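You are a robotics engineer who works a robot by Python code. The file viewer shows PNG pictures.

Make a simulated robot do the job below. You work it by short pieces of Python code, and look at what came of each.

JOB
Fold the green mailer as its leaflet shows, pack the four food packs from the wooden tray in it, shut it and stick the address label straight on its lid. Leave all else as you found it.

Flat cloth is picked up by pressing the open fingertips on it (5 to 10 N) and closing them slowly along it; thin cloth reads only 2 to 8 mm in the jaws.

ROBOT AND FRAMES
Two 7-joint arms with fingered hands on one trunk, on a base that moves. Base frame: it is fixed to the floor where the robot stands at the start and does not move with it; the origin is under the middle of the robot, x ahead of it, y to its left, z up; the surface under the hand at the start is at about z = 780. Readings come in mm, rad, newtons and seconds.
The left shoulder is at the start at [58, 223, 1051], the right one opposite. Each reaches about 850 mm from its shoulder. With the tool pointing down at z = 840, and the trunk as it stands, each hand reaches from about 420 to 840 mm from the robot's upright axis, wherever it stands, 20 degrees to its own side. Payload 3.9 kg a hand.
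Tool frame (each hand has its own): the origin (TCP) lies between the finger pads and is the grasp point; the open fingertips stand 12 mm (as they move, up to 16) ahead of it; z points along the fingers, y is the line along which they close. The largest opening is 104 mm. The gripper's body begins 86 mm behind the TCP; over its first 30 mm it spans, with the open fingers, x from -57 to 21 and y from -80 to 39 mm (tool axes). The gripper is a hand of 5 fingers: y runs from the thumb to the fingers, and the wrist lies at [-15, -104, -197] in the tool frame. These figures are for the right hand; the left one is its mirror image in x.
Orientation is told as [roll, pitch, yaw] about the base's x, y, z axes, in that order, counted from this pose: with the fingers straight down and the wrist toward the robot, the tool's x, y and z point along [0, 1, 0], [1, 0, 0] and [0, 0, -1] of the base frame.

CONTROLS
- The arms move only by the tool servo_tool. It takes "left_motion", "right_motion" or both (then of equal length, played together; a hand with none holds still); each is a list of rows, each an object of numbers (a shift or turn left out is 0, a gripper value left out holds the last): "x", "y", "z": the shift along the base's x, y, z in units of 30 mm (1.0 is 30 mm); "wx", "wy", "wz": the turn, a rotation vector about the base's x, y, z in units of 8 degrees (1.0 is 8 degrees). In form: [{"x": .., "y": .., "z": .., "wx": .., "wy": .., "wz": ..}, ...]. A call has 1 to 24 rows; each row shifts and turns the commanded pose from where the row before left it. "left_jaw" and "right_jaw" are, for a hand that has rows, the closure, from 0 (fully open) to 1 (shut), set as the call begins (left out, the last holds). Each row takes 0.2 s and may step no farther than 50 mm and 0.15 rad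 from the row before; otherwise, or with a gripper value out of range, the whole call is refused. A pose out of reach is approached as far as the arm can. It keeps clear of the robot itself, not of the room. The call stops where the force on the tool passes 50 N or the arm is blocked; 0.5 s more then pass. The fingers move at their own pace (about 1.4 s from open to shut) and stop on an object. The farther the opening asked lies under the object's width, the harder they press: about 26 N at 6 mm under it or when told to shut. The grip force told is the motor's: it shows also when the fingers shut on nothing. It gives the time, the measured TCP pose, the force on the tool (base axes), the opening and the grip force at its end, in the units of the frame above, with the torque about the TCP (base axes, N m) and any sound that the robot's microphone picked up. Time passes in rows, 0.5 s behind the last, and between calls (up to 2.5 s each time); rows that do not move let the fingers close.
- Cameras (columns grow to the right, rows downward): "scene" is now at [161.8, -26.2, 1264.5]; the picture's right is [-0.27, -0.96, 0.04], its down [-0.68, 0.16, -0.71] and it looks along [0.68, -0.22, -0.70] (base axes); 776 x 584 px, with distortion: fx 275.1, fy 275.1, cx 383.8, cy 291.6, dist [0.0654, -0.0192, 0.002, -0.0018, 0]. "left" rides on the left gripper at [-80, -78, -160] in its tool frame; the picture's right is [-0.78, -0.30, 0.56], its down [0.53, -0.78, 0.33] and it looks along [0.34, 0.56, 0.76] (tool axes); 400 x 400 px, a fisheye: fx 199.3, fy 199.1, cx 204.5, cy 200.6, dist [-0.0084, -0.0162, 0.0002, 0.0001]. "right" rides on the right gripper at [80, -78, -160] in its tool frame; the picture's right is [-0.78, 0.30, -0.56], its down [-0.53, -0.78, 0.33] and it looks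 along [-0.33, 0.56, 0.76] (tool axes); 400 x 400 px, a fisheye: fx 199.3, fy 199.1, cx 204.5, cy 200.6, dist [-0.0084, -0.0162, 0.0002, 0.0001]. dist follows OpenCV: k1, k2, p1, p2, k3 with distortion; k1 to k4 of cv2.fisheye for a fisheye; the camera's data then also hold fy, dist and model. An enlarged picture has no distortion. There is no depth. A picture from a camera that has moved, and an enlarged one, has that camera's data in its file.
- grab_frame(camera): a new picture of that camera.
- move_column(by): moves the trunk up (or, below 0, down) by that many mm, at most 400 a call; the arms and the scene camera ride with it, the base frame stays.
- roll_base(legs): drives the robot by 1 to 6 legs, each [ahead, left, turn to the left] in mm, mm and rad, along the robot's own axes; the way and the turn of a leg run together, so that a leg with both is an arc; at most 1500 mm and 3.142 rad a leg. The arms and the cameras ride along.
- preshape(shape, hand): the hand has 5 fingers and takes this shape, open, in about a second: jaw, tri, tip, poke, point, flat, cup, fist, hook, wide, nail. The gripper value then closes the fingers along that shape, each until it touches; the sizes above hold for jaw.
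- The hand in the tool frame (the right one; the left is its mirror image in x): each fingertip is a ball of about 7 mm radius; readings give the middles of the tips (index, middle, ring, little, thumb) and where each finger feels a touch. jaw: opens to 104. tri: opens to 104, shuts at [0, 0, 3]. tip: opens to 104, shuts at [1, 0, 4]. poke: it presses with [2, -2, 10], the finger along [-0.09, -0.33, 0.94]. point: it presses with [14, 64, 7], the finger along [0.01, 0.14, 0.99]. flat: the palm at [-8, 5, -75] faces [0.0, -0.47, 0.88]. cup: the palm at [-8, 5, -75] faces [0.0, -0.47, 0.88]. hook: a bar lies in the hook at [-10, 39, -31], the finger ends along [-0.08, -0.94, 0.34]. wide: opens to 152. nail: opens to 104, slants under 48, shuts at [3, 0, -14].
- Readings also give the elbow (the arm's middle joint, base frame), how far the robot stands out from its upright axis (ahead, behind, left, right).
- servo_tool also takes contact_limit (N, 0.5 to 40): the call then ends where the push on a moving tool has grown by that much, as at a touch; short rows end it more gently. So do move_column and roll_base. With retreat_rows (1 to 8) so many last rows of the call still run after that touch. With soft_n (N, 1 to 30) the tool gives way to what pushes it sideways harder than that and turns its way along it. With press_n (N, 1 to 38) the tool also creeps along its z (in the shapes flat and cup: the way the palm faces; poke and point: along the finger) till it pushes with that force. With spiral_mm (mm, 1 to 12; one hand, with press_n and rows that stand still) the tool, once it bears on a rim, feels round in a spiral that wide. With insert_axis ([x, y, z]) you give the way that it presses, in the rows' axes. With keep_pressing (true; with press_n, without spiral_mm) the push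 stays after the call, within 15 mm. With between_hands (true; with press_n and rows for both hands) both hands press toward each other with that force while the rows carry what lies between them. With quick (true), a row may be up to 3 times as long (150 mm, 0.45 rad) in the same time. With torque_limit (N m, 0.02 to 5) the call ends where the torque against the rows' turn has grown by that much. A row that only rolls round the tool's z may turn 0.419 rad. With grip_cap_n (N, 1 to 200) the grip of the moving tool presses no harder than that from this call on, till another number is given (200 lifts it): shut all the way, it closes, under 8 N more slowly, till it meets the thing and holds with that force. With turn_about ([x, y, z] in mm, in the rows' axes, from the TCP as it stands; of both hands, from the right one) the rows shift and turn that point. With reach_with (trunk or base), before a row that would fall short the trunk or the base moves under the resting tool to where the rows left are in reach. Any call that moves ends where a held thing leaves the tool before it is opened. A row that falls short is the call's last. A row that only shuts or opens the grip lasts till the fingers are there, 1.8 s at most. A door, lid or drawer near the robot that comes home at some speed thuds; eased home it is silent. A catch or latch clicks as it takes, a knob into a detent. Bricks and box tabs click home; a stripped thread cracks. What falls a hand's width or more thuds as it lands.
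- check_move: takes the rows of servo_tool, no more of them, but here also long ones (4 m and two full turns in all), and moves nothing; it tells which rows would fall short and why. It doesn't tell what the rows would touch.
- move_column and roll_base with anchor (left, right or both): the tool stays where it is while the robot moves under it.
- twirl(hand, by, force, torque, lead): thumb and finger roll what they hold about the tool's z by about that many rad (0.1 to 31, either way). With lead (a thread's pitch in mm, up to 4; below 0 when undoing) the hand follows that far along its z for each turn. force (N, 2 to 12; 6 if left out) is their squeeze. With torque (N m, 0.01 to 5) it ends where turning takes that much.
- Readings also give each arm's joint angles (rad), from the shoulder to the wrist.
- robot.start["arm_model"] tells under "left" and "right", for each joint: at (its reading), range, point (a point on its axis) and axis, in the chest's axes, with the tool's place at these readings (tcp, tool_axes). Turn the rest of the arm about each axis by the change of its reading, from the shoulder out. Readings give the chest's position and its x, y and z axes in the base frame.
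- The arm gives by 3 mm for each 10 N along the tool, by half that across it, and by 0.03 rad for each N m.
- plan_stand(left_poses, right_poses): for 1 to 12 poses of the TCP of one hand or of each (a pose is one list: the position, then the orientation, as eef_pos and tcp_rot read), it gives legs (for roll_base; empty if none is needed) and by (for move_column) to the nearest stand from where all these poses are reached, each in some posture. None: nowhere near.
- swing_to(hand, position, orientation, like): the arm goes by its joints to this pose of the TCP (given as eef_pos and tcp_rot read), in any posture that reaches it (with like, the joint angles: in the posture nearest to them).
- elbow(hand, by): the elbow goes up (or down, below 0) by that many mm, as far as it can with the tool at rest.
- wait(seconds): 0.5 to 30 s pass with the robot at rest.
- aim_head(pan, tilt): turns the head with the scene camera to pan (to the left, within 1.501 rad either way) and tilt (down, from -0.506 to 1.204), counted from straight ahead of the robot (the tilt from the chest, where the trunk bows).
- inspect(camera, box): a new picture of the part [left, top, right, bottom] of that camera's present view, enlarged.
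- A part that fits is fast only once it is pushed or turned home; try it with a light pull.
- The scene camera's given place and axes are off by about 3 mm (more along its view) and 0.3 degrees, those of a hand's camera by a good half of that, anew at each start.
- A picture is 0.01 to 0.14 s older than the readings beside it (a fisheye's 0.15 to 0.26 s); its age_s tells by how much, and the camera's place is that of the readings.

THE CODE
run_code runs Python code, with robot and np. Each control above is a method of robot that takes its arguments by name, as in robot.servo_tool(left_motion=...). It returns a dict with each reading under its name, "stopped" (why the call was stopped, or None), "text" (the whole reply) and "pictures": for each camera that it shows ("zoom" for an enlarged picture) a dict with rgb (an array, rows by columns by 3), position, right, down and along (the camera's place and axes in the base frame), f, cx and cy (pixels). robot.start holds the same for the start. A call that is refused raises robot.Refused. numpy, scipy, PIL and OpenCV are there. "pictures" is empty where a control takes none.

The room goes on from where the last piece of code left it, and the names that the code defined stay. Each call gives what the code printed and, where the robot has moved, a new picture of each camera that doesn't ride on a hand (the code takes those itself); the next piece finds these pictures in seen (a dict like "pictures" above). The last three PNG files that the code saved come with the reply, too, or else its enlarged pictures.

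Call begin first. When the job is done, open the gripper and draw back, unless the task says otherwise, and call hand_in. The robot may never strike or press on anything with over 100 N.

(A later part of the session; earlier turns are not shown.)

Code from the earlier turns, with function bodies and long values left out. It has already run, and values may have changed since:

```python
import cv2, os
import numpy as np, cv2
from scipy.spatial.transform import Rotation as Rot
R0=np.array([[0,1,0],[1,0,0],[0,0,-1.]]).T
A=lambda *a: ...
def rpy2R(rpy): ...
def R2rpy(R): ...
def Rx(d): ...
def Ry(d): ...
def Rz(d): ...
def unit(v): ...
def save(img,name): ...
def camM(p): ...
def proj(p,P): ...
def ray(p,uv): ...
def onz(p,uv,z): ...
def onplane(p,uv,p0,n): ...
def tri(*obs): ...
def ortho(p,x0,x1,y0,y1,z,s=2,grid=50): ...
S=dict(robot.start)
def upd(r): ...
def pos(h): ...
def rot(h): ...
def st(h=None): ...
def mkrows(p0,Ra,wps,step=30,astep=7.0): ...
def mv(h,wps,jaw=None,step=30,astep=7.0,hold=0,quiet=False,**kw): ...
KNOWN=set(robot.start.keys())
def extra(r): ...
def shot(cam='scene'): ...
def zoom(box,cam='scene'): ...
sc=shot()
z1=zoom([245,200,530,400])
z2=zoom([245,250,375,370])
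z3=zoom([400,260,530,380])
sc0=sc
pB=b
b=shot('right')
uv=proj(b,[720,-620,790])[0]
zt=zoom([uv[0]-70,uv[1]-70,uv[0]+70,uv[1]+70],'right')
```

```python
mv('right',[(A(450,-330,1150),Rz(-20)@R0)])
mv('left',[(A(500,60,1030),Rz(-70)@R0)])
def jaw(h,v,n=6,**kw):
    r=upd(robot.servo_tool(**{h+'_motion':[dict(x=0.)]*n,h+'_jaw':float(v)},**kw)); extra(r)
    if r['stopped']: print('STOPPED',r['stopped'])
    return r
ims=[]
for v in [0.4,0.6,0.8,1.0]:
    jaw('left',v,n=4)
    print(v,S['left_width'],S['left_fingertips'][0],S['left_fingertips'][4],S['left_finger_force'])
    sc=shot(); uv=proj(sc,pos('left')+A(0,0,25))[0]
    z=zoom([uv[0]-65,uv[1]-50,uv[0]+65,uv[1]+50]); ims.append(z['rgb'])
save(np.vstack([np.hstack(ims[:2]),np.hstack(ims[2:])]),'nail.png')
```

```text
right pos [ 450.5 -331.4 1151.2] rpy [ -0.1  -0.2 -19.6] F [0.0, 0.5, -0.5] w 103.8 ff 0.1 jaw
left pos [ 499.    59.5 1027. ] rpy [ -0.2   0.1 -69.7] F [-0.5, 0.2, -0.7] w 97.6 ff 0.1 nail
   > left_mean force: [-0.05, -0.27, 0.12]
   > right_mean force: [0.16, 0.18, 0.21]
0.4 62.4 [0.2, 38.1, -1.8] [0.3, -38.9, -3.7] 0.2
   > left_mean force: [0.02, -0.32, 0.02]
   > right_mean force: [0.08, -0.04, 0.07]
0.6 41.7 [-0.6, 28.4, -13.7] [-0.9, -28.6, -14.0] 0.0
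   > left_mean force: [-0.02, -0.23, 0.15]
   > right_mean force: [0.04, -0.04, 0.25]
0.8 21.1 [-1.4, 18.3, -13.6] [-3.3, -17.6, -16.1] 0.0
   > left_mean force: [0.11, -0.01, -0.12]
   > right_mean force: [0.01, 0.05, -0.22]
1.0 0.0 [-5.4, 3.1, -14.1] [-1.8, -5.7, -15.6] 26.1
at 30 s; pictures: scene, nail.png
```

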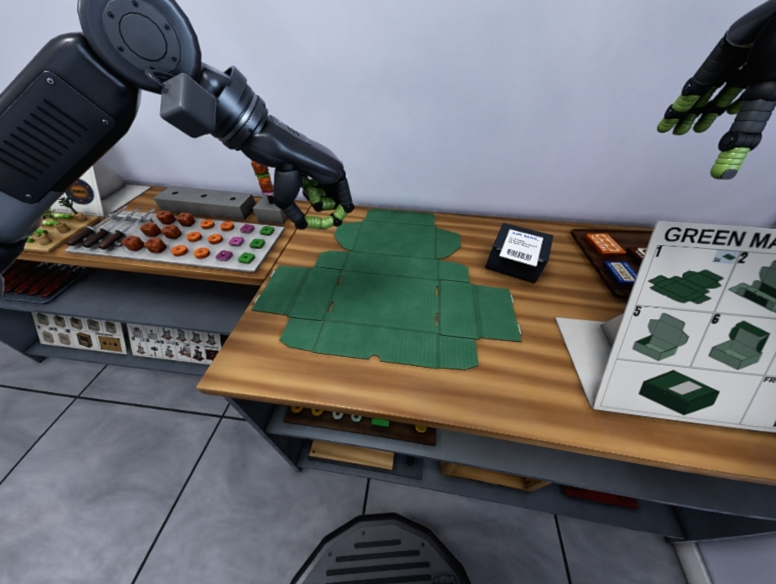

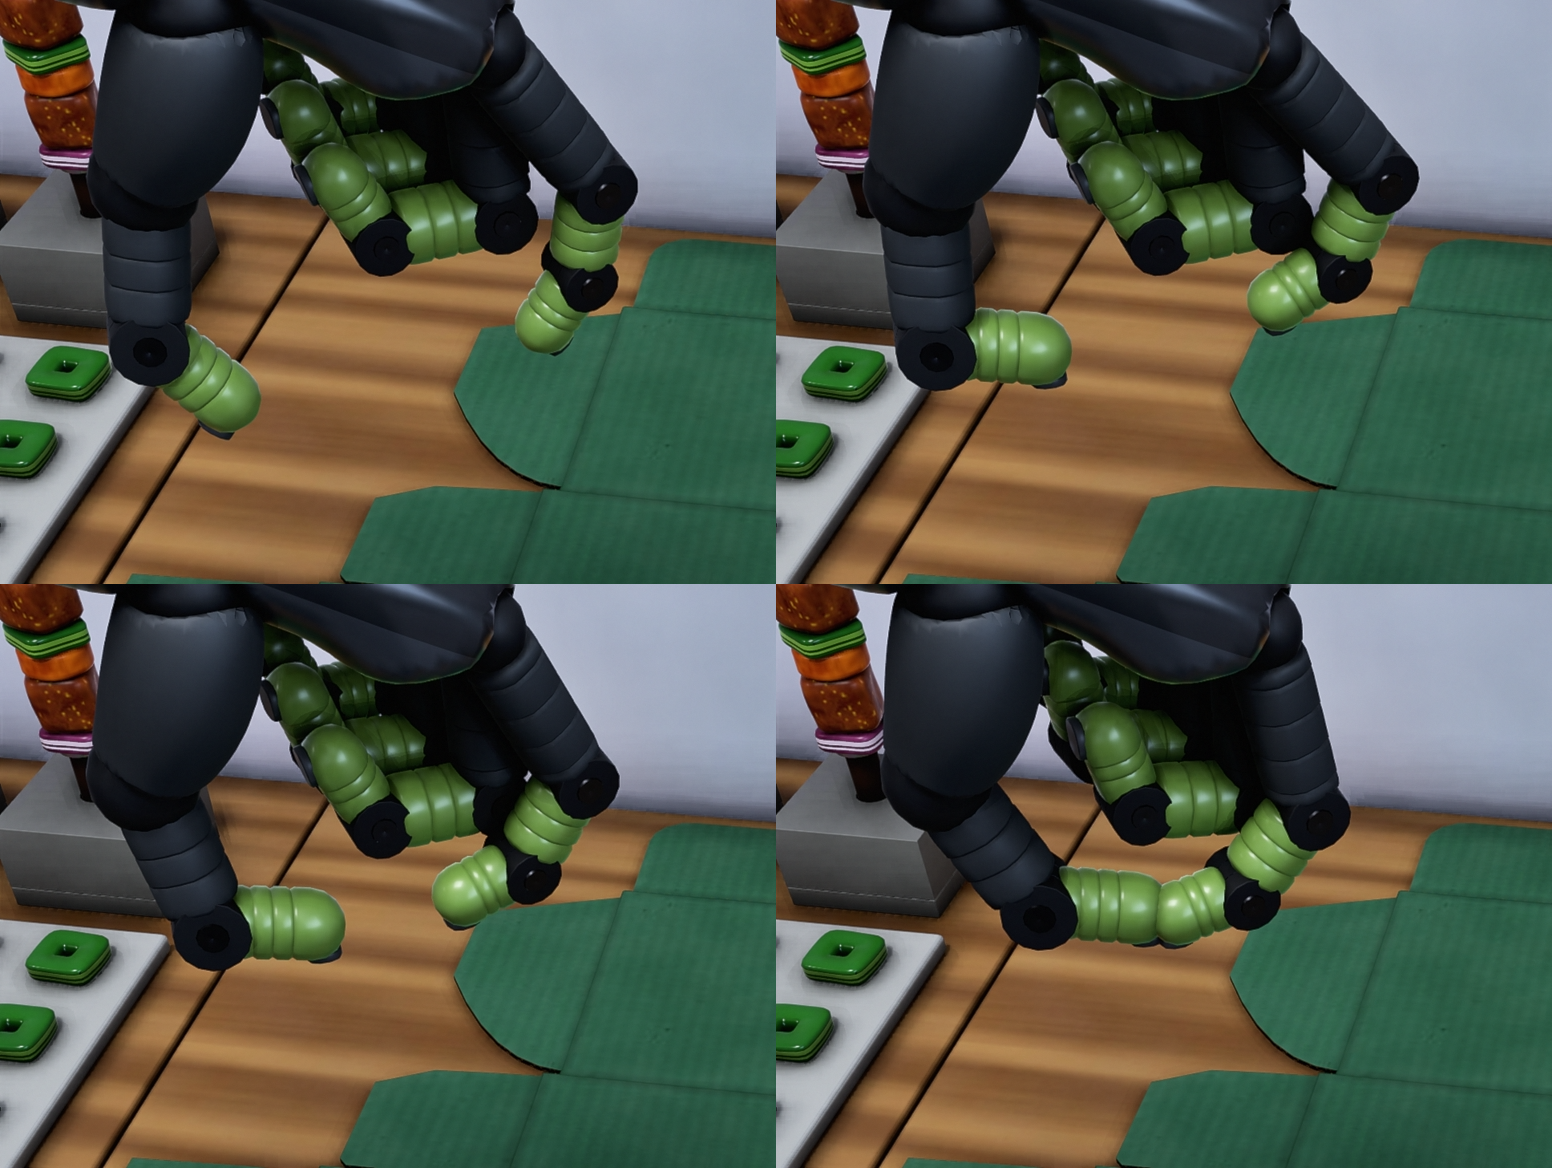

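```python
KNOWN|={'left_mean force','right_mean force'}
def shape(h,s):
    r=upd(robot.preshape(shape=s,hand=h)); extra(r); return r
mv('left',[(A(500,30,1060),Rz(-85)@R0)],jaw=0.5)
ims=[]
for s,v in [('jaw',0),('jaw',1),('tip',1),('poke',None),('point',None),('flat',None),('hook',None),('fist',None),('wide',None)]:
    if S['left_shape']!=s: shape('left',s)
    if v: jaw('left',v,n=7)
    print(s,v,S['left_width'],S['left_fingertips'])
    sc=shot(); uv=proj(sc,pos('left')+A(0,0,45))[0]
    z=zoom([uv[0]-100,uv[1]-75,uv[0]+100,uv[1]+75]); im=cv2.resize(z['rgb'],(582,438)); cv2.putText(im,s,(5,25),0,0.8,(255,255,0),2); ims.append(im)
save(np.vstack([np.hstack(ims[:3]),np.hstack(ims[3:6]),np.hstack(ims[6:])]),'shapes.png')
```

```text
left pos [ 500.1   28.2 1061.4] rpy [ -0.2  -0.3 -85.1] F [-0.6, -0.3, -0.6] w 52.2 ff 0.1 nail
jaw 0 92.5 [[-6.0, 57.0, 3.0], [12.2, 54.2, 4.5], [27.7, 55.5, 1.1], [42.8, 46.1, -14.1], [-1.6, -57.7, 1.8]]
jaw 1 0.0 [[-5.6, 1.9, 4.0], [9.3, 2.3, 2.7], [26.9, 4.5, 1.4], [42.5, 4.2, -13.0], [0.9, -0.6, 0.9]]
tip 1 0.0 [[-4.0, -11.5, -0.4], [9.4, -3.4, -53.7], [24.5, -7.0, -61.7], [36.7, -7.1, -68.1], [6.5, 5.1, -2.1]]
poke None 0.0 [[-2.0, 4.8, 4.1], [8.5, -4.0, -42.6], [25.4, -7.2, -51.2], [39.4, -8.8, -53.7], [-11.3, 0.4, -37.5]]
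point None 0.0 [[-14.2, 64.5, -0.9], [8.9, -7.9, -54.4], [24.9, -11.1, -59.4], [37.3, -9.9, -61.6], [-18.6, 32.8, -27.0]]
flat None 96.1 [[-10.8, 94.9, -24.0], [10.2, 101.6, -13.8], [31.7, 88.0, -15.7], [52.5, 68.9, -29.0], [-40.4, 57.0, -48.5]]
hook None 40.2 [[-7.9, 34.4, -15.2], [10.2, 38.8, -10.5], [28.8, 34.9, -15.2], [47.1, 26.2, -29.2], [-47.8, 48.7, -41.9]]
fist None 0.1 [[-6.0, -5.9, -54.1], [8.9, -8.2, -52.6], [25.4, -9.1, -60.0], [37.8, -10.3, -59.8], [-20.6, 19.5, -18.9]]
wide None 126.9 [[-6.9, 75.7, -11.5], [11.1, 80.0, -10.7], [28.2, 78.2, -13.4], [44.8, 67.9, -28.0], [-1.3, -81.4, -13.3]]
at 51 s; pictures: scene, shapes.png
```

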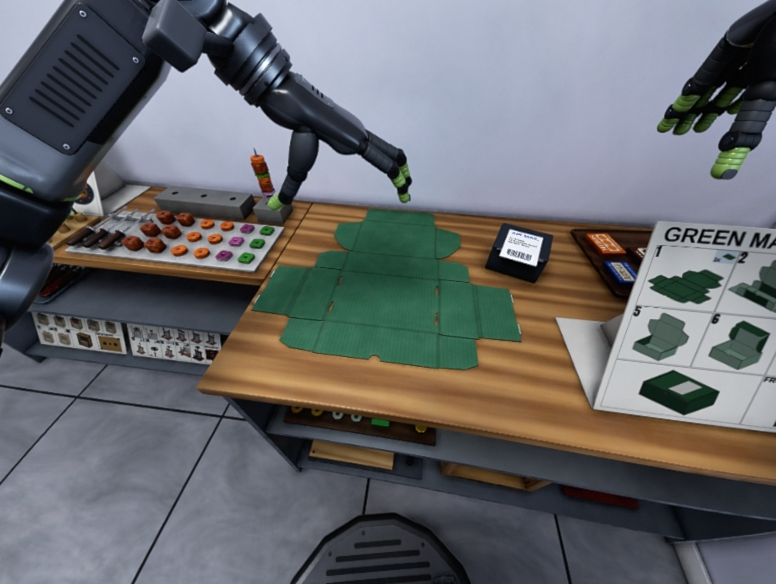

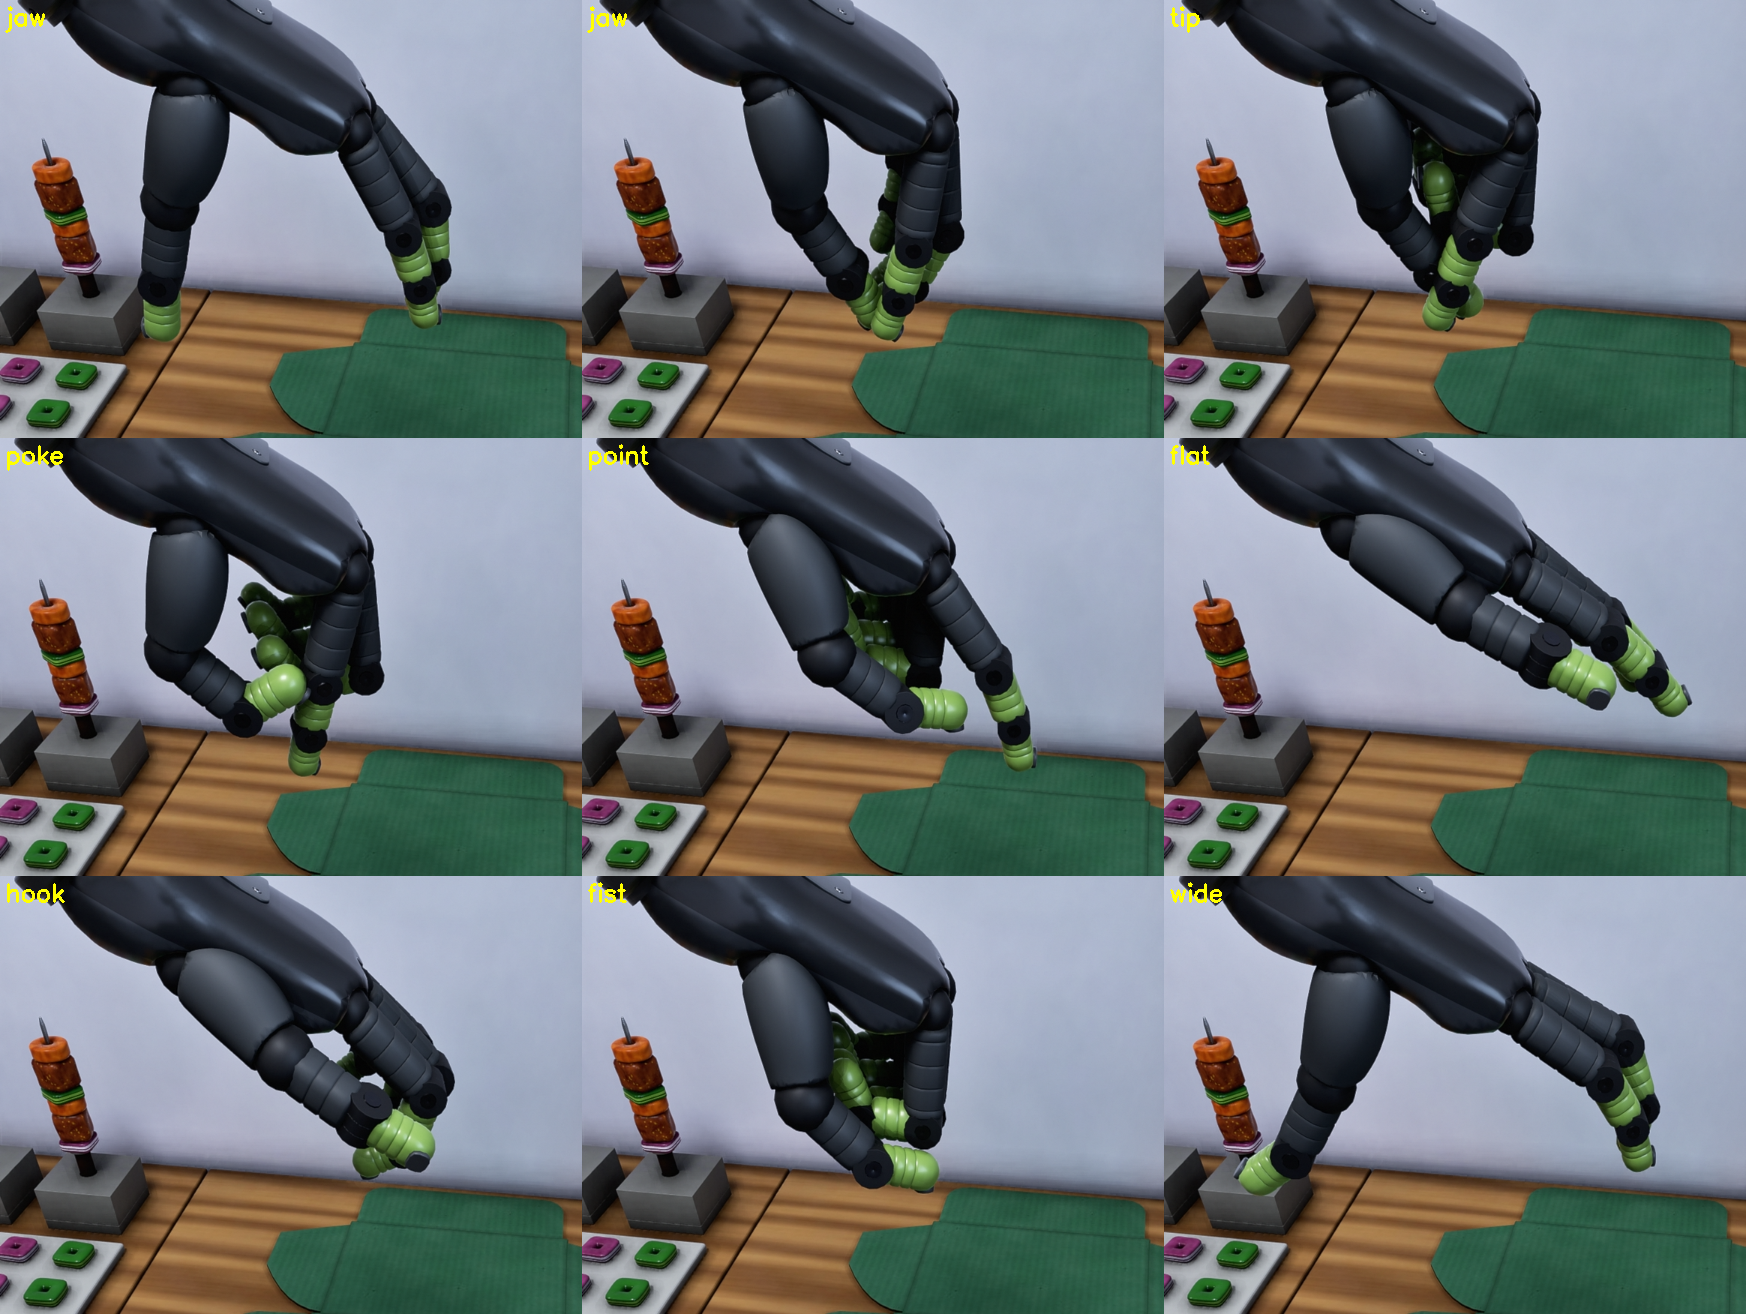

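```python
print('leaf TL',tri((sc0,(655,223)),(pB,(214/2,634/2))), tri((sc0,(655,223)),(b,(271/2,695/2))))
print('leaf TR',tri((pB,(549/2,762/2)),(b,(556/2,581/2))))
print('leaf BR',onz(robot.start['pictures']['scene'],(733,374),780))
AM=robot.start['arm_model']
def chest():
    return np.array(S['chest position'],float), np.array(S['chest axes'],float).T
print(S['chest axes'])
def fk(h,q,ch=None,full=False):
    m=AM[h]; Rm=np.eye(3); t=np.zeros(3); pts=[];axs=[]
    for i in range(7):
        a=unit(m['axis'][i]); p=np.array(m['point'][i])
        pts.append(Rm@p+t); axs.append(Rm@a)
        Ri=Rot.from_rotvec(a*(q[i]-m['at'][i])).as_matrix()
        t=Rm@(p-Ri@p)+t; Rm=Rm@Ri
    P=Rm@np.array(m['tcp'])+t; Rt=Rm@np.array(m['tool_axes']).T
    c,Rc=ch if ch is not None else chest()
    if full: return c+Rc@P,Rc@Rt,np.array([c+Rc@p for p in pts]),np.array([Rc@a for a in axs])
    return c+Rc@P,Rc@Rt
c,Rc=chest()
for h in ['left','right']:
    for RR in (Rc,Rc.T):
        P,Rt=fk(h,S[h+'_joint angles'],(c,RR)); print(h,P,pos(h),np.degrees(Rot.from_matrix(Rt@rot(h).T).magnitude()))
```

```text
leaf TL (array([ 476.8, -391.8, 1045.1]), array([0.2, 0.2])) (array([ 476.8, -392.3, 1045.1]), array([0.5, 0.5]))
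leaf TR (array([ 454.3, -628. , 1133.5]), array([18.2, 18.2]))
leaf BR [ 252.62 -794.51  780.  ]
[[0.9854, 0.0002, -0.1702], [0.0, 1.0, 0.0011], [0.1702, -0.0011, 0.9854]]
left [ 498.65   31.27 1062.87] [ 499.9   27.2 1062.7] 0.23165871853718922
left [ 468.57   31.37 1222.54] [ 499.9   27.2 1062.7] 19.80832645903301
right [ 449.64 -329.96 1152.54] [ 450.9 -332.2 1150. ] 0.06567221715449614
right [ 392.11 -329.67 1291.34] [ 450.9 -332.2 1150. ] 19.624564921108853
at 51 s; pictures: none, as the robot has not moved
```

```python
shape('left','jaw')
mv('left',[(A(480,180,1060),Rz(-30)@R0)])
r=upd(robot.roll_base(legs=[[0,0,-0.188],[0,74,0]])); extra(r); print(r['stopped'],S['robot x, y, heading']); st()
r=upd(robot.aim_head(pan=0,tilt=0.70))
print(S['left_joint angles'],S['right_joint angles'])
```

```text
left pos [ 480.7  180.9 1059.9] rpy [  0.   -0.1 -29.9] F [-0.7, 0.1, -1.2] w 96.2 ff 0.1 jaw
None [11.3, 73.3, -0.185]
left pos [ 520.7  162.6 1058.9] rpy [  0.2  -0.1 -40.7] F [1.0, -0.2, 0.9] w 96.2 ff 0.1 jaw
right pos [ 395.1 -336.4 1152.1] rpy [  0.   -0.2 -30.3] F [0.9, 0.4, 0.1] w 103.8 ff 0.1 jaw
[1.904, 0.908, -1.079, 1.911, 1.566, -1.555, 0.508] [2.447, 1.058, -1.452, 1.801, -1.641, 1.89, -2.152]
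at 59 s; pictures: scene
```

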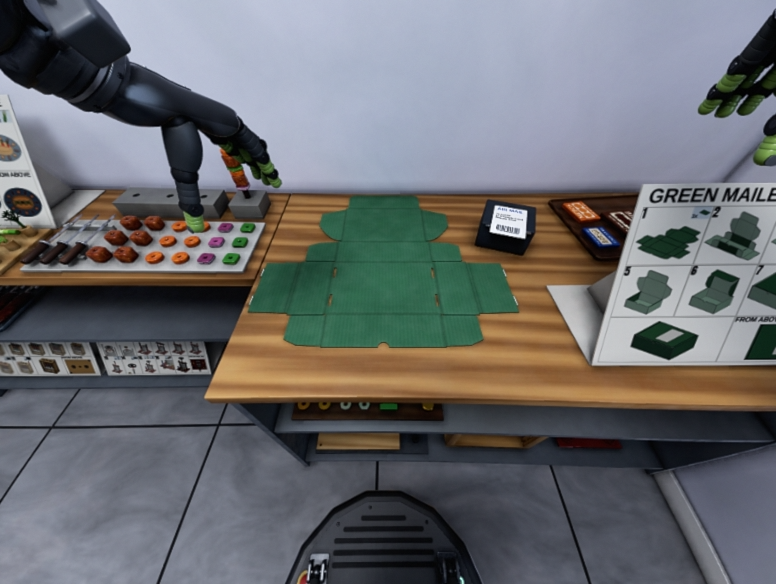

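```python
OW=A(11.3,73.3,0); RW=Rz(-10.9)
def toW(P): return (np.array(P,float)-OW)@RW
def toB(P): return RW@np.array(P,float)+OW
def pos(h): return toW(S[h+'_eef_pos'])
def rot(h): return RW.T@rpy2R(S[h+'_tcp_rot'])
def force(h): return RW.T@np.array(S.get(h+'_wrist_force'),float)
def camW(p):
    q=dict(p); q['position']=toW(p['position'])
    for k in('right','down','along'): q[k]=RW.T@np.array(p[k],float)
    return q
def shot(cam='scene'): return camW(robot.grab_frame(camera=cam)['pictures'][cam])
def zoom(box,cam='scene'): return camW(robot.inspect(camera=cam,box=[int(b) for b in box])['pictures']['zoom'])
def zoomat(P,half=60,cam='scene',p=None):
    p=p or shot(cam); uv=proj(p,P)[0]; H,Wd=p['rgb'].shape[:2]; hx=half; hy=half*H/Wd
    cx=min(max(uv[0],hx),Wd-hx); cy=min(max(uv[1],hy),H-hy)
    return zoom([cx-hx,cy-hy,cx+hx,cy+hy],cam)
def chest():
    return toW(S['chest position']), RW.T@np.array(S['chest axes'],float).T
def tips(h): return pos(h)+np.array(S[h+'_fingertips'])@rot(h).T
def ori(yaw=0,pitch=0,roll=0):
    # yaw about z; pitch>0: fingers point forward (away from wrist); roll about hand's forward axis
    return Rz(yaw)@Rx(roll)@Ry(-pitch)@R0
def ypr(R):
    e=Rot.from_matrix(R@R0.T).as_euler('ZXY',degrees=True); return np.array([e[0],-e[2],e[1]])
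def st(h=None):
    for hh in ([h] if h else ['left','right']):
        print(hh,'pos',pos(hh).round(1),'ypr',ypr(rot(hh)).round(1),'F',force(hh).round(1),'w',S[hh+'_width'],'ff',S[hh+'_finger_force'],S[hh+'_shape'],'q',np.round(S[hh+'_joint angles'],2),'elb',toW(S[hh+'_elbow']).round())
def rows1(p0,Ra,p1,Rb,n):
    rv=RW@Rot.from_matrix(Rb@Ra.T).as_rotvec(degrees=True); d=RW@(np.array(p1,float)-p0)
    return [dict(x=float(d[0]/n/30),y=float(d[1]/n/30),z=float(d[2]/n/30),wx=float(rv[0]/n/8),wy=float(rv[1]/n/8),wz=float(rv[2]/n/8)) for i in range(n)]
def nrows(p0,Ra,p1,Rb,step,astep):
    return max(1,int(np.ceil(max(np.linalg.norm(np.array(p1)-p0)/step,np.degrees(Rot.from_matrix(Rb@Ra.T).magnitude())/astep)-1e-9)))
def mkrows(p0,Ra,wps,step=30,astep=7.0):
    rows=[]
    for (p1,Rb) in wps:
        p1=p0 if p1 is None else np.array(p1,float); Rb=Ra if Rb is None else Rb
        rows+=rows1(p0,Ra,p1,Rb,nrows(p0,Ra,p1,Rb,step,astep)); p0,Ra=p1,Rb
    return rows
def mv2(wl,wr,jl=None,jr=None,step=30,astep=7.0,hold=0,quiet=False,**kw):
    pl,Rl,pr,Rr=pos('left'),rot('left'),pos('right'),rot('right'); L=[];Rr_=[]
    for (a,Ra),(b_,Rb) in zip(wl,wr):
        a=pl if a is None else np.array(a,float); Ra=Rl if Ra is None else Ra
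        b_=pr if b_ is None else np.array(b_,float); Rb=Rr if Rb is None else Rb
        n=max(nrows(pl,Rl,a,Ra,step,astep),nrows(pr,Rr,b_,Rb,step,astep))
        L+=rows1(pl,Rl,a,Ra,n); Rr_+=rows1(pr,Rr,b_,Rb,n); pl,Rl,pr,Rr=a,Ra,b_,Rb
    L+=[dict(x=0.)]*hold; Rr_+=[dict(x=0.)]*hold
    for i in range(0,len(L),24):
        a=dict(left_motion=L[i:i+24],right_motion=Rr_[i:i+24])
        if jl is not None: a['left_jaw']=float(jl)
        if jr is not None: a['right_jaw']=float(jr)
        r=upd(robot.servo_tool(**a,**kw)); extra(r)
        if r['stopped']: print('STOPPED:',r['stopped']); break
    if not quiet: st()
    return r
def mv(h,wps,jaw=None,step=30,astep=7.0,hold=0,quiet=False,**kw):
    rows=mkrows(pos(h),rot(h),wps,step,astep)+[dict(x=0.)]*hold
    for i in range(0,len(rows),24):
        a={h+'_motion':rows[i:i+24]}
        if jaw is not None: a[h+'_jaw']=float(jaw)
        r=upd(robot.servo_tool(**a,**kw)); extra(r)
        if r['stopped']: print('STOPPED:',r['stopped']); break
    if not quiet: st(h)
    return r
def chk(h,wps):
    p0,Ra=pos(h),rot(h); rows=[]
    for p1,Rb in wps:
        Rb=Ra if Rb is None else Rb; p1=p0 if p1 is None else np.array(p1,float)
        rows+=rows1(p0,Ra,p1,Rb,1); p0,Ra=p1,Rb
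    r=robot.check_move(**{h+'_motion':rows}); print(r['text']); return r
def swing(h,P,R,like=None):
    kw={} if like is None else dict(like=[float(x) for x in like])
    r=upd(robot.swing_to(hand=h,position=[float(x) for x in toB(P)],orientation=[float(x) for x in R2rpy(RW@R)],**kw)); extra(r)
    if r['stopped']: print('STOPPED',r['stopped'])
    st(h); return r
def ik(h,P,R,q0=None,ch=None,it=200):
    q=np.array(S[h+'_joint angles'] if q0 is None else q0,float); rg=np.array(AM[h]['range'])
    for i in range(it):
        p,Rt,pts,axs=fk(h,q,ch,True)
        e=np.r_[(P-p)/300,Rot.from_matrix(R@Rt.T).as_rotvec()]
        if np.linalg.norm(e)<1e-3: break
        J=np.vstack([np.cross(axs,p-pts).T/300,axs.T])
        dq=J.T@np.linalg.solve(J@J.T+0.003*np.eye(6),e)
        mid=rg.mean(1); hw=(rg[:,1]-rg[:,0])/2; g=-0.05*((q-mid)/hw)**7
        dq+=(np.eye(7)-np.linalg.pinv(J)@J)@g
        q=np.clip(q+dq*min(1,0.25/np.abs(dq).max()),rg[:,0]+0.03,rg[:,1]-0.03)
    return q,np.linalg.norm(e[:3])*300,np.degrees(np.linalg.norm(e[3:])),pts
st()
z1=zoomat(A(660,0,780),half=145)
save(ortho(z1,380,1000,-330,330,782,s=2,grid=50),'top.png')
```

```text
left pos [ 483.4  184.3 1058.8] ypr [-29.8   0.1   0.2] F [-0.2  1.2 -0.4] w 96.2 ff 0.1 jaw q [ 1.9   0.91 -1.08  1.91  1.57 -1.56  0.51] elb [ 269.  471. 1098.]
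right pos [ 454.4 -329.3 1152.2] ypr [-19.4   0.2   0. ] F [0.1 0.9 0.2] w 103.8 ff 0.0 jaw q [ 2.45  1.06 -1.45  1.8  -1.64  1.89 -2.15] elb [ 197. -497. 1169.]
at 61 s; pictures: top.png
```

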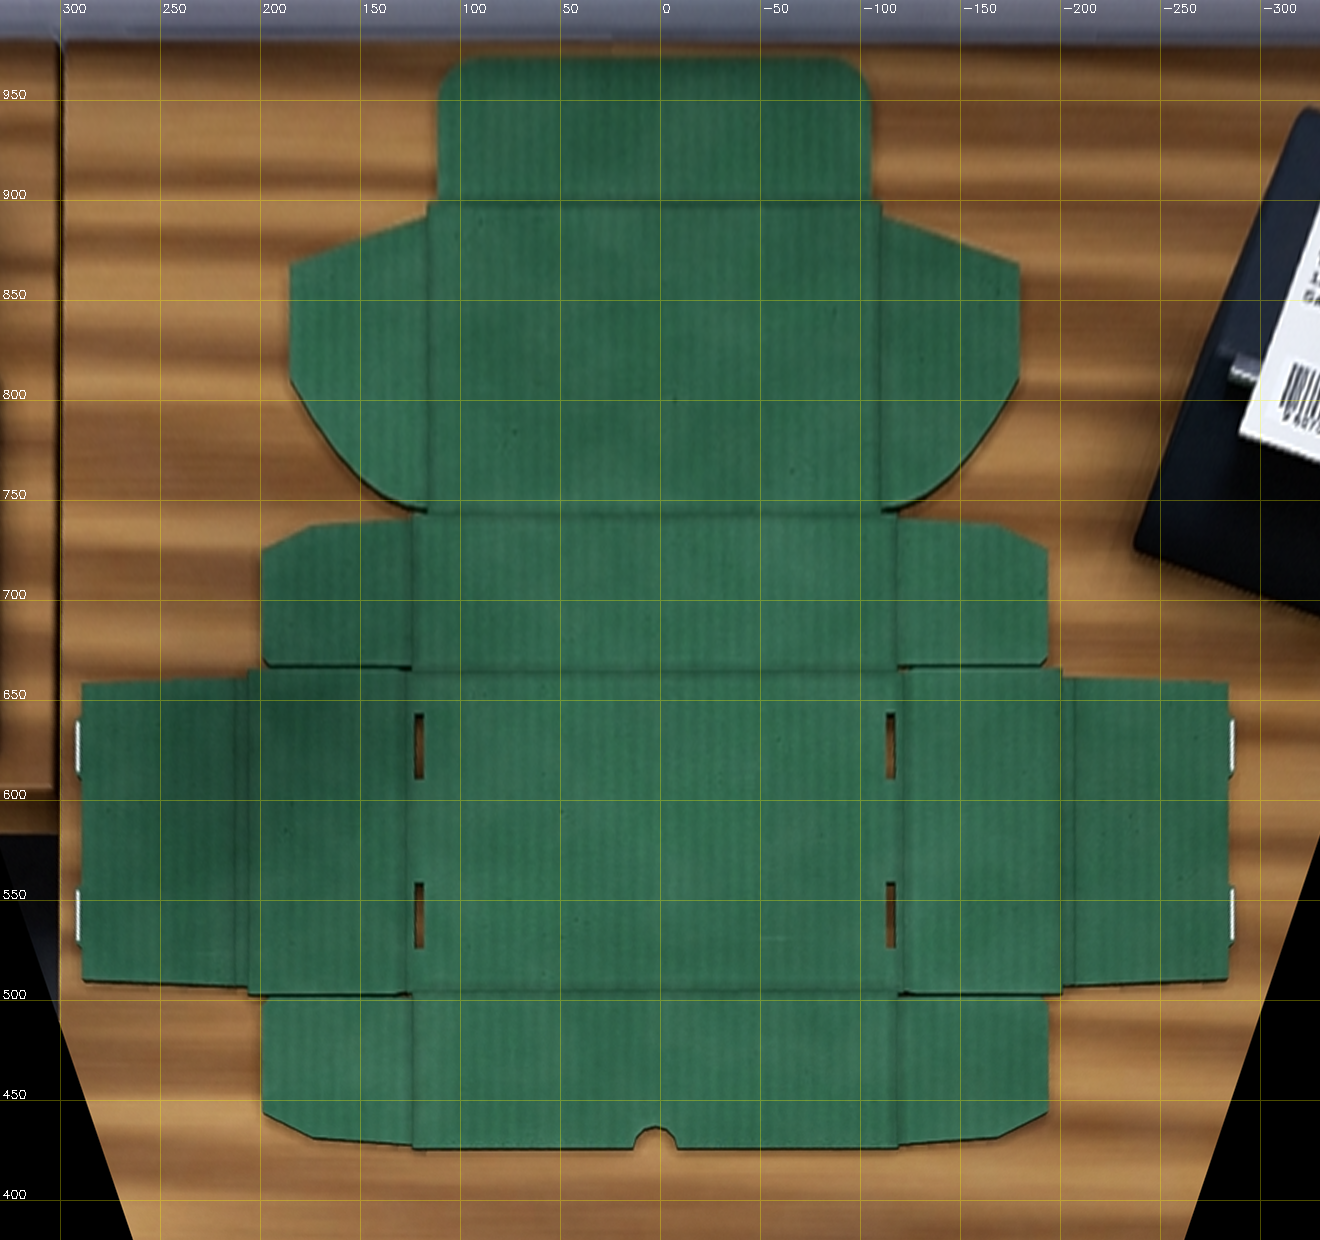

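```python
mv('left',[(A(470,260,1080),ori(-30))])
mv('right',[(A(470,-170,1180),ori(0))])
try:
    swing('right',A(483,-170,1150),ori(20),like=[1.9,0.91,-1.08,1.91,1.57,-1.56,0.51])
except robot.Refused as e: print('refused',e)
```

```text
left pos [ 469.3  260.3 1081.8] ypr [-29.8   0.1   0.1] F [-0.6  0.1  0.1] w 96.2 ff 0.0 jaw q [ 1.9   1.07 -1.    1.86  1.67 -1.61  0.32] elb [ 226.  504. 1092.]
right pos [ 470.5 -168.5 1180.3] ypr [-0.2 -0.   0.1] F [-0.3  0.7 -0.9] w 103.8 ff 0.1 jaw q [ 2.43  0.71 -1.39  1.69 -1.51  1.78 -2.15] elb [ 260. -419. 1223.]
right pos [ 482.  -171.4 1150. ] ypr [20.1 -0.   0.2] F [-0.1  0.1 -0.8] w 103.8 ff 0.1 jaw q [ 2.09  0.74 -1.04  1.72  1.56 -1.77  0.66] elb [ 293. -431. 1151.]
at 72 s; pictures: scene
```

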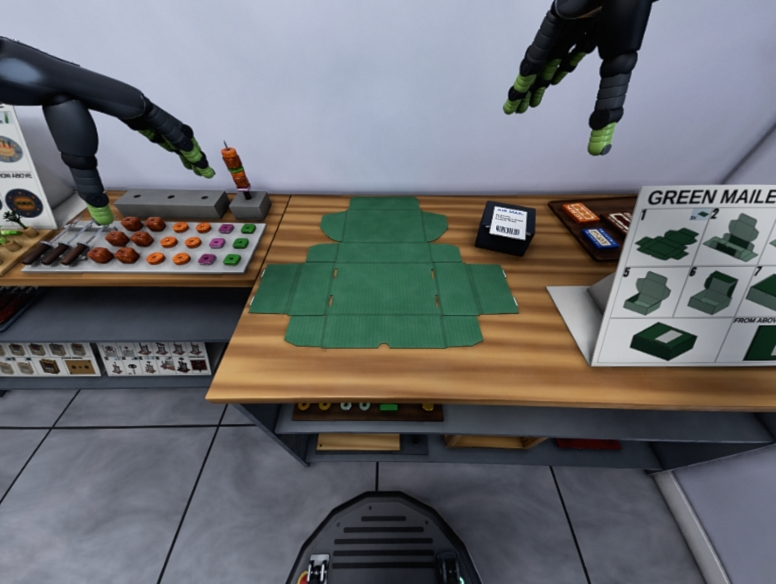

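```python
mv('right',[(A(440,-260,1150),ori(10))])
shape('left','nail')
sc=shot(); print(sc['position'])
mv('left',[(A(430,60,1200),ori(-80))],jaw=0.5)
r=upd(robot.aim_head(pan=0.15,tilt=0.1))
ims=[];NP={}
for v in [0.48,0.53,0.58,0.7]:
    jaw('left',v,n=5)
    print(v,S['left_width'],S['left_fingertips'][0],S['left_fingertips'][4],S['left_finger_force'])
    z=zoomat(pos('left')+A(0,0,25),half=80); NP[v]=(z,pos('left'),rot('left'))
    # rectify onto tool x=0 plane
    s=8; ys=np.arange(-65,55,1/s); zs=np.arange(-55,15,1/s); Y,Z=np.meshgrid(ys,zs)
    P=pos('left')+np.stack([0*Y.ravel(),Y.ravel(),Z.ravel()],1)@rot('left').T
    uv=proj(z,P).reshape(Y.shape+(2,)).astype(np.float32); im=cv2.remap(z['rgb'],uv[...,0],uv[...,1],cv2.INTER_CUBIC)
    for k in range(-60,60,10): cv2.line(im,((k+65)*s,0),((k+65)*s,12),(255,0,0),1); cv2.putText(im,str(k),((k+65)*s,25),0,0.4,(255,0,0),1)
    for k in range(-50,20,10): cv2.line(im,(0,(k+55)*s),(im.shape[1],(k+55)*s),(255,255,0),1); cv2.putText(im,str(k),(0,(k+55)*s),0,0.4,(255,0,0),1)
    for t in (0,4):
        f=S['left_fingertips'][t]; cv2.circle(im,(int((f[1]+65)*s),int((f[2]+55)*s)),7*s,(255,0,0),1)
    ims.append(im)
save(np.vstack([np.hstack(ims[:2]),np.hstack(ims[2:])]),'nail.png')
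```

```text
right pos [ 441.  -259.2 1149.5] ypr [ 9.9 -0.1  0. ] F [ 0.2 -0.1  0.2] w 103.8 ff 0.0 jaw q [ 2.13  0.99 -1.04  1.85  1.61 -1.85  0.7 ] elb [ 235. -486. 1143.]
[ 159.24    1.23 1263.5 ]
left pos [ 431.6   58.4 1199.8] ypr [-80.4  -0.    0.1] F [-0.1 -0.3  0.2] w 52.4 ff 0.1 nail q [ 2.05  0.43 -0.88  1.42  1.96 -1.76 -0.12] elb [ 340.  350. 1169.]
0.48 53.4 [-0.3, 33.6, -9.6] [-0.6, -34.5, -11.2] 0.1
0.53 49.5 [-0.6, 31.7, -13.3] [0.1, -32.1, -13.7] 0.1
0.58 43.6 [-1.4, 27.8, -13.2] [-0.6, -29.1, -14.1] 0.0
0.7 30.5 [-2.1, 22.2, -14.5] [-2.1, -24.1, -14.0] 0.0
at 87 s; pictures: scene, nail.png
```

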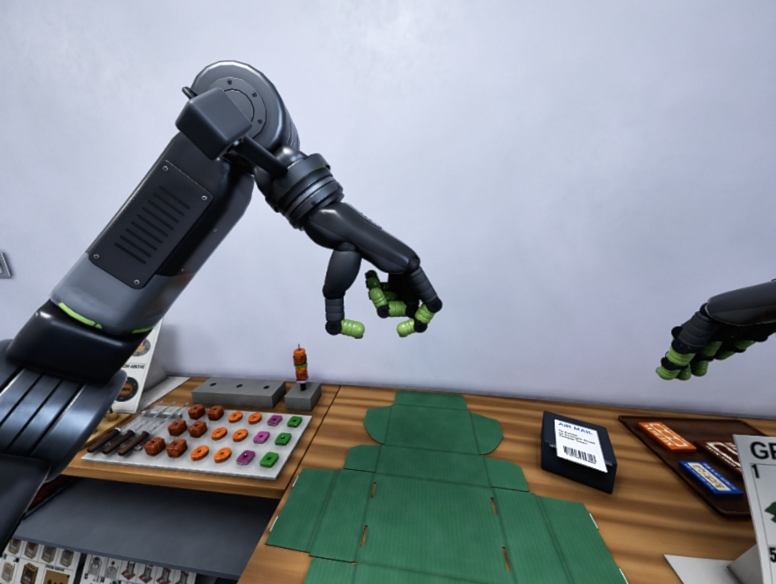

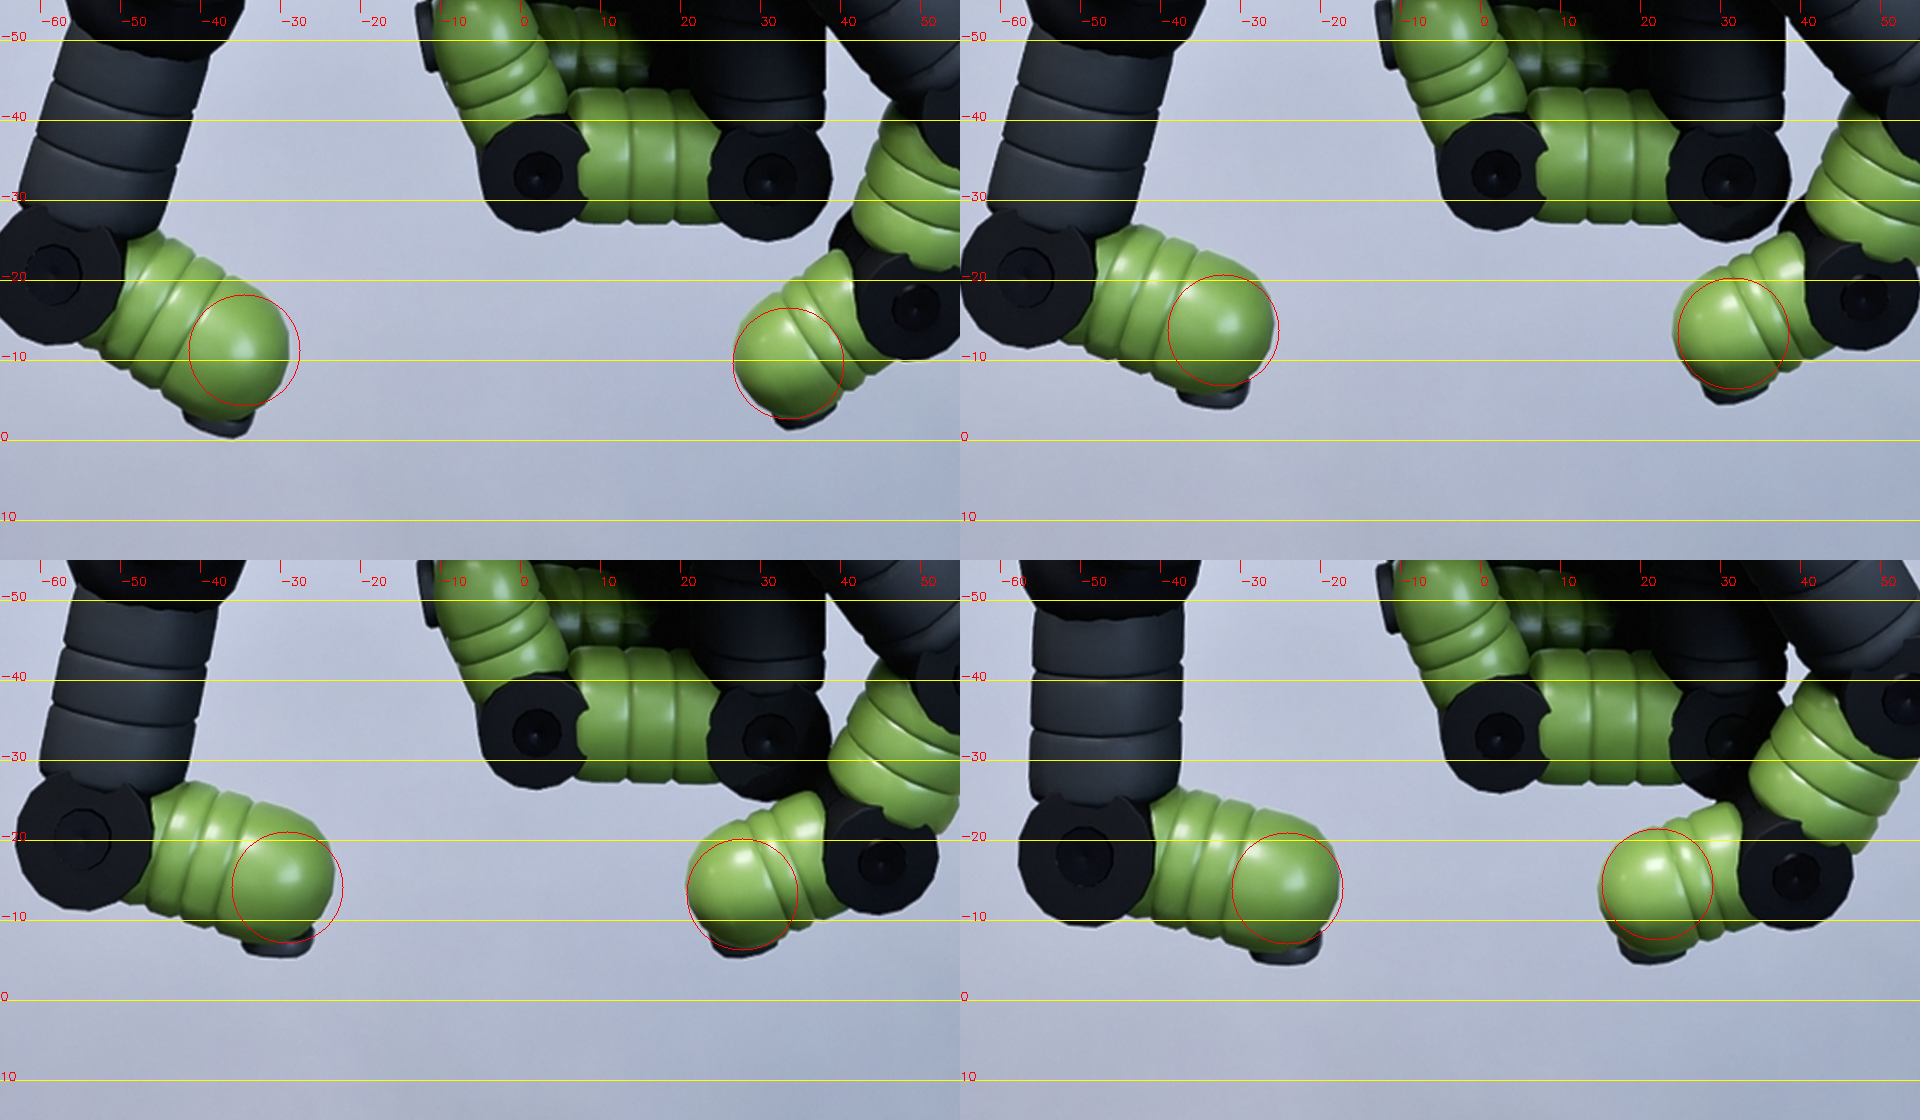

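```python
LEAF=dict(TL=toW([477,-392,1045]),BL=toW([328,-372,780]),BR=toW([253,-795,780])); LEAF['TR']=LEAF['TL']+LEAF['BR']-LEAF['BL']; print(LEAF)
def leafd(P):
    e1=LEAF['BR']-LEAF['BL']; e2=LEAF['TL']-LEAF['BL']; d=P-LEAF['BL']
    a=np.clip(d@e1/(e1@e1),0,1); b=np.clip(d@e2/(e2@e2),0,1); return np.linalg.norm(d-a*e1-b*e2)
def camP(h,P,R): return P+R@A(80 if h=='right' else -80,-78,-160)
def clear(h,q=None):
    q=S[h+'_joint angles'] if q is None else q
    P,R,pts,_=fk(h,q,None,True); out={}
    for n,a,b,r in [('upper',pts[1],pts[3],60),('fore',pts[3],pts[5],58),('wrist',pts[5],P+R@A(0,-30,-110),42),('cam',camP(h,P,R),camP(h,P,R),32)]:
        Q=[a+(b-a)*t for t in np.linspace(0,1,12)]
        out[n]=(round(min(leafd(x) for x in Q)-r), round(min(x[2] for x in Q)-r-780))
    return out
r=upd(robot.aim_head(pan=0,tilt=0.78))
mv('left',[(A(450,150,1000),ori(-20))],jaw=0.58)
chk('left',[(A(440,70,790),ori(-15,6))])
chk('right',[(A(600,-50,790),ori(60))])
for h,P,R in [('left',A(440,70,790),ori(-15,6)),('right',A(600,-50,790),ori(60))]:
    q,e1,e2,pts=ik(h,P,R); print(q,e1,e2,pts[3],pts[5],clear(h,q))
```

```text
{'TL': array([ 545.28, -368.84, 1045.  ]), 'BL': array([ 395.19, -377.38,  780.  ]), 'BR': array([ 401.53, -806.93,  780.  ]), 'TR': array([ 551.62, -798.39, 1045.  ])}
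left pos [ 447.9  150.9 1000.1] ypr [-19.9   0.6   0. ] F [ 0.3  0.5 -0.5] w 43.0 ff 0.1 nail q [ 1.79  0.9  -1.1   2.19  1.37 -1.58  0.91] elb [ 277.  469. 1073.]
every row is in reach
left fingertips at the last pose, as now bent (base frame): [[482.0, 46.0, 806.0], [454.0, 71.0, 836.0], [457.0, 87.0, 843.0], [461.0, 98.0, 850.0], [429.0, 72.0, 801.0]]
every row is in reach
right fingertips at the last pose, as now bent (base frame): [[625.0, -40.0, 787.0], [638.0, -50.0, 786.0], [651.0, -62.0, 790.0], [661.0, -73.0, 809.0], [553.0, -132.0, 787.0]]
[ 1.37  0.69 -1.48  2.29  0.53 -1.45  1.33] 0.008245838828620837 0.00209244837958975 [305.95 418.83 959.11] [323.56 116.75 975.28] {'upper': (677, 119), 'fore': (457, 121), 'wrist': (416, 74), 'cam': (383, 129)}
[ 1.46  0.5  -1.33  1.38  1.46 -0.99 -0.24] 0.1412584969612328 0.014948565356442017 [ 345.65 -361.44  976.32] [ 560.67 -148.06  987.21] {'upper': (80, 136), 'fore': (56, 138), 'wrist': (184, 78), 'cam': (262, 138)}
at 91 s; pictures: scene
```

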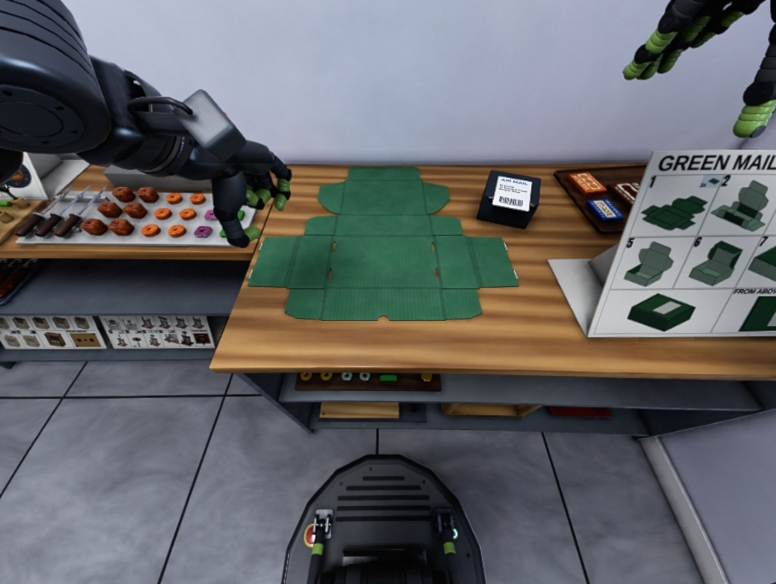

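```python
mv('left',[(A(440,220,980),ori(-20))])
mv('right',[(A(520,-120,1080),ori(35)),(A(600,-45,900),ori(55))],jaw=0.3)
print(clear('right'))
mv('right',[(A(605,-45,815),ori(55))])
print(clear('right'))
mv('right',[(A(605,-45,785),None)],step=3,contact_limit=4)
print(tips('right'))
```

```text
left pos [440.2 219.5 978.7] ypr [-19.8  -0.7  -0.1] F [-1.1 -0.7 -1.3] w 43.0 ff 0.1 nail q [ 1.7   1.13 -1.05  2.22  1.43 -1.5   0.72] elb [ 215.  515. 1057.]
right pos [597.8 -46.5 900.9] ypr [55.   0.2 -0.2] F [0.4 0.3 0.4] w 73.1 ff 0.0 jaw q [ 1.59  0.49 -1.21  1.46  1.43 -1.2  -0.04] elb [ 355. -361. 1022.]
{'upper': (94, 180), 'fore': (81, 182), 'wrist': (196, 190), 'cam': (282, 249)}
right pos [605.4 -44.3 814.4] ypr [55.  -0.2 -0.1] F [ 0.4 -0.1 -0.4] w 73.1 ff 0.1 jaw q [ 1.47  0.49 -1.27  1.42  1.36 -1.06 -0.09] elb [ 352. -360.  980.]
{'upper': (79, 140), 'fore': (63, 142), 'wrist': (193, 104), 'cam': (280, 164)}
   > right_touch: [-, [-9.6, 44.7, 11.9], -, -, -]
   > stopped in row 9 (right hand): the force on the tool changed by as much as was asked; the commanded pose now lies on the row's line, as far along as the tool got
STOPPED: stopped in row 9 (right hand): the force on the tool changed by as much as was asked; the commanded pose now lies on the row's line, as far along as the tool got
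right pos [606.6 -44.6 795.1] ypr [55.  -0.1  0. ] F [ 0.6 -0.6  2. ] w 72.7 ff 0.0 jaw q [ 1.44  0.48 -1.28  1.41  1.34 -1.03 -0.1 ] elb [ 347. -357.  971.]
[[626.21  -5.38 790.41]
 [640.54 -15.77 791.51]
 [653.87 -24.11 795.61]
 [667.71 -32.06 808.71]
 [581.39 -80.08 791.59]]
at 99 s; pictures: scene
```

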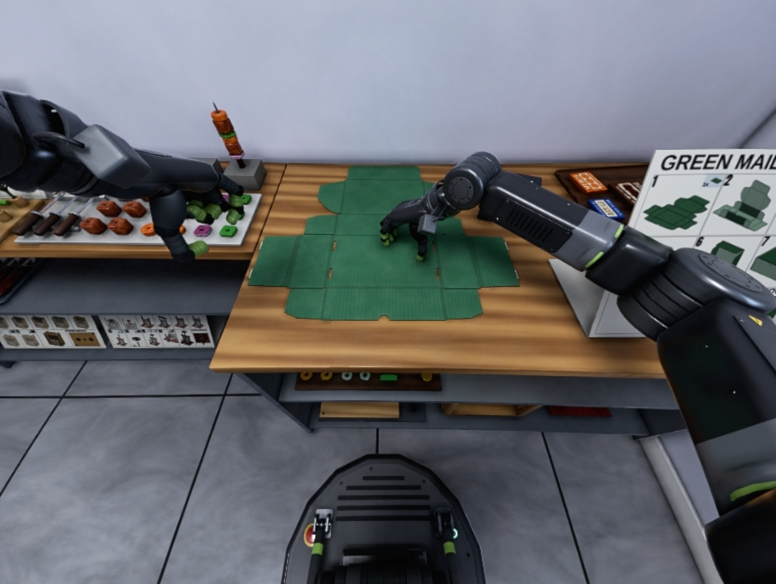

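```python
def press(h,n,rows=4,keep=True,**kw):
    a={h+'_motion':[dict(x=0.)]*rows}
    if keep: a['keep_pressing']=True
    r=upd(robot.servo_tool(**a,press_n=n,**kw)); extra(r)
    if r['stopped']: print('STOPPED',r['stopped'])
    st(h); return r
def tcp_for(h,P,R,i=None,off=None):
    off=np.array(S[h+'_fingertips'][i]) if off is None else np.array(off,float)
    return np.array(P,float)-R@off
press('right',14)
R=ori(-15,6)
mv('left',[(tcp_for('left',A(408,85,880),R,4),R),(tcp_for('left',A(408,85,805),R,4),R)])
mv('left',[(tcp_for('left',A(408,85,780),R,4),R)],step=2,contact_limit=2.5)
print(tips('left'))
l=shot('left'); z=zoomat(tips('left')[4],half=45,cam='left',p=l); save(cv2.resize(z['rgb'],None,fx=2,fy=2),'l.png')
```

```text
> right_still pressing with: 14
   > right_touch: [-, [-7.7, 41.4, 11.8], -, -, [4.2, -50.7, 11.0]]
right pos [606.2 -43.  794. ] ypr [55.1  0.5 -0.2] F [-1.5 -0.4 13.8] w 72.2 ff 0.0 jaw q [ 1.43  0.48 -1.27  1.4   1.34 -1.02 -0.11] elb [ 349. -355.  964.]
   > right_still pressing with: 14
   > right_touch: [[10.3, 45.7, 11.2], [-9.2, 41.7, 10.7], -, -, [4.5, -47.0, 10.9]]
left pos [440.3  75.2 794. ] ypr [-15.2   6.2   0.1] F [-0.5 -0.2 -0.3] w 43.0 ff 0.0 nail q [ 1.38  0.72 -1.47  2.32  0.55 -1.45  1.32] elb [303. 423. 962.]
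   > right_still pressing with: 14
   > right_touch: [[9.0, 46.4, 11.5], [-9.7, 42.1, 12.0], -, -, [4.2, -47.2, 10.7]]
   > stopped in row 11 (left hand): the force on the tool changed by as much as was asked; the commanded pose now lies on the row's line, as far along as the tool got
STOPPED: stopped in row 11 (left hand): the force on the tool changed by as much as was asked; the commanded pose now lies on the row's line, as far along as the tool got
left pos [439.9  77.9 776.3] ypr [-15.1   6.2   0. ] F [-0.   0.2  0.7] w 43.6 ff 0.1 nail q [ 1.33  0.72 -1.49  2.3   0.49 -1.43  1.32] elb [299. 428. 949.]
[[465.4   70.18 793.27]
 [433.01  89.18 823.14]
 [433.96 105.5  830.72]
 [435.27 117.67 837.15]
 [409.15  84.85 787.67]]
at 106 s; pictures: scene, l.png
```

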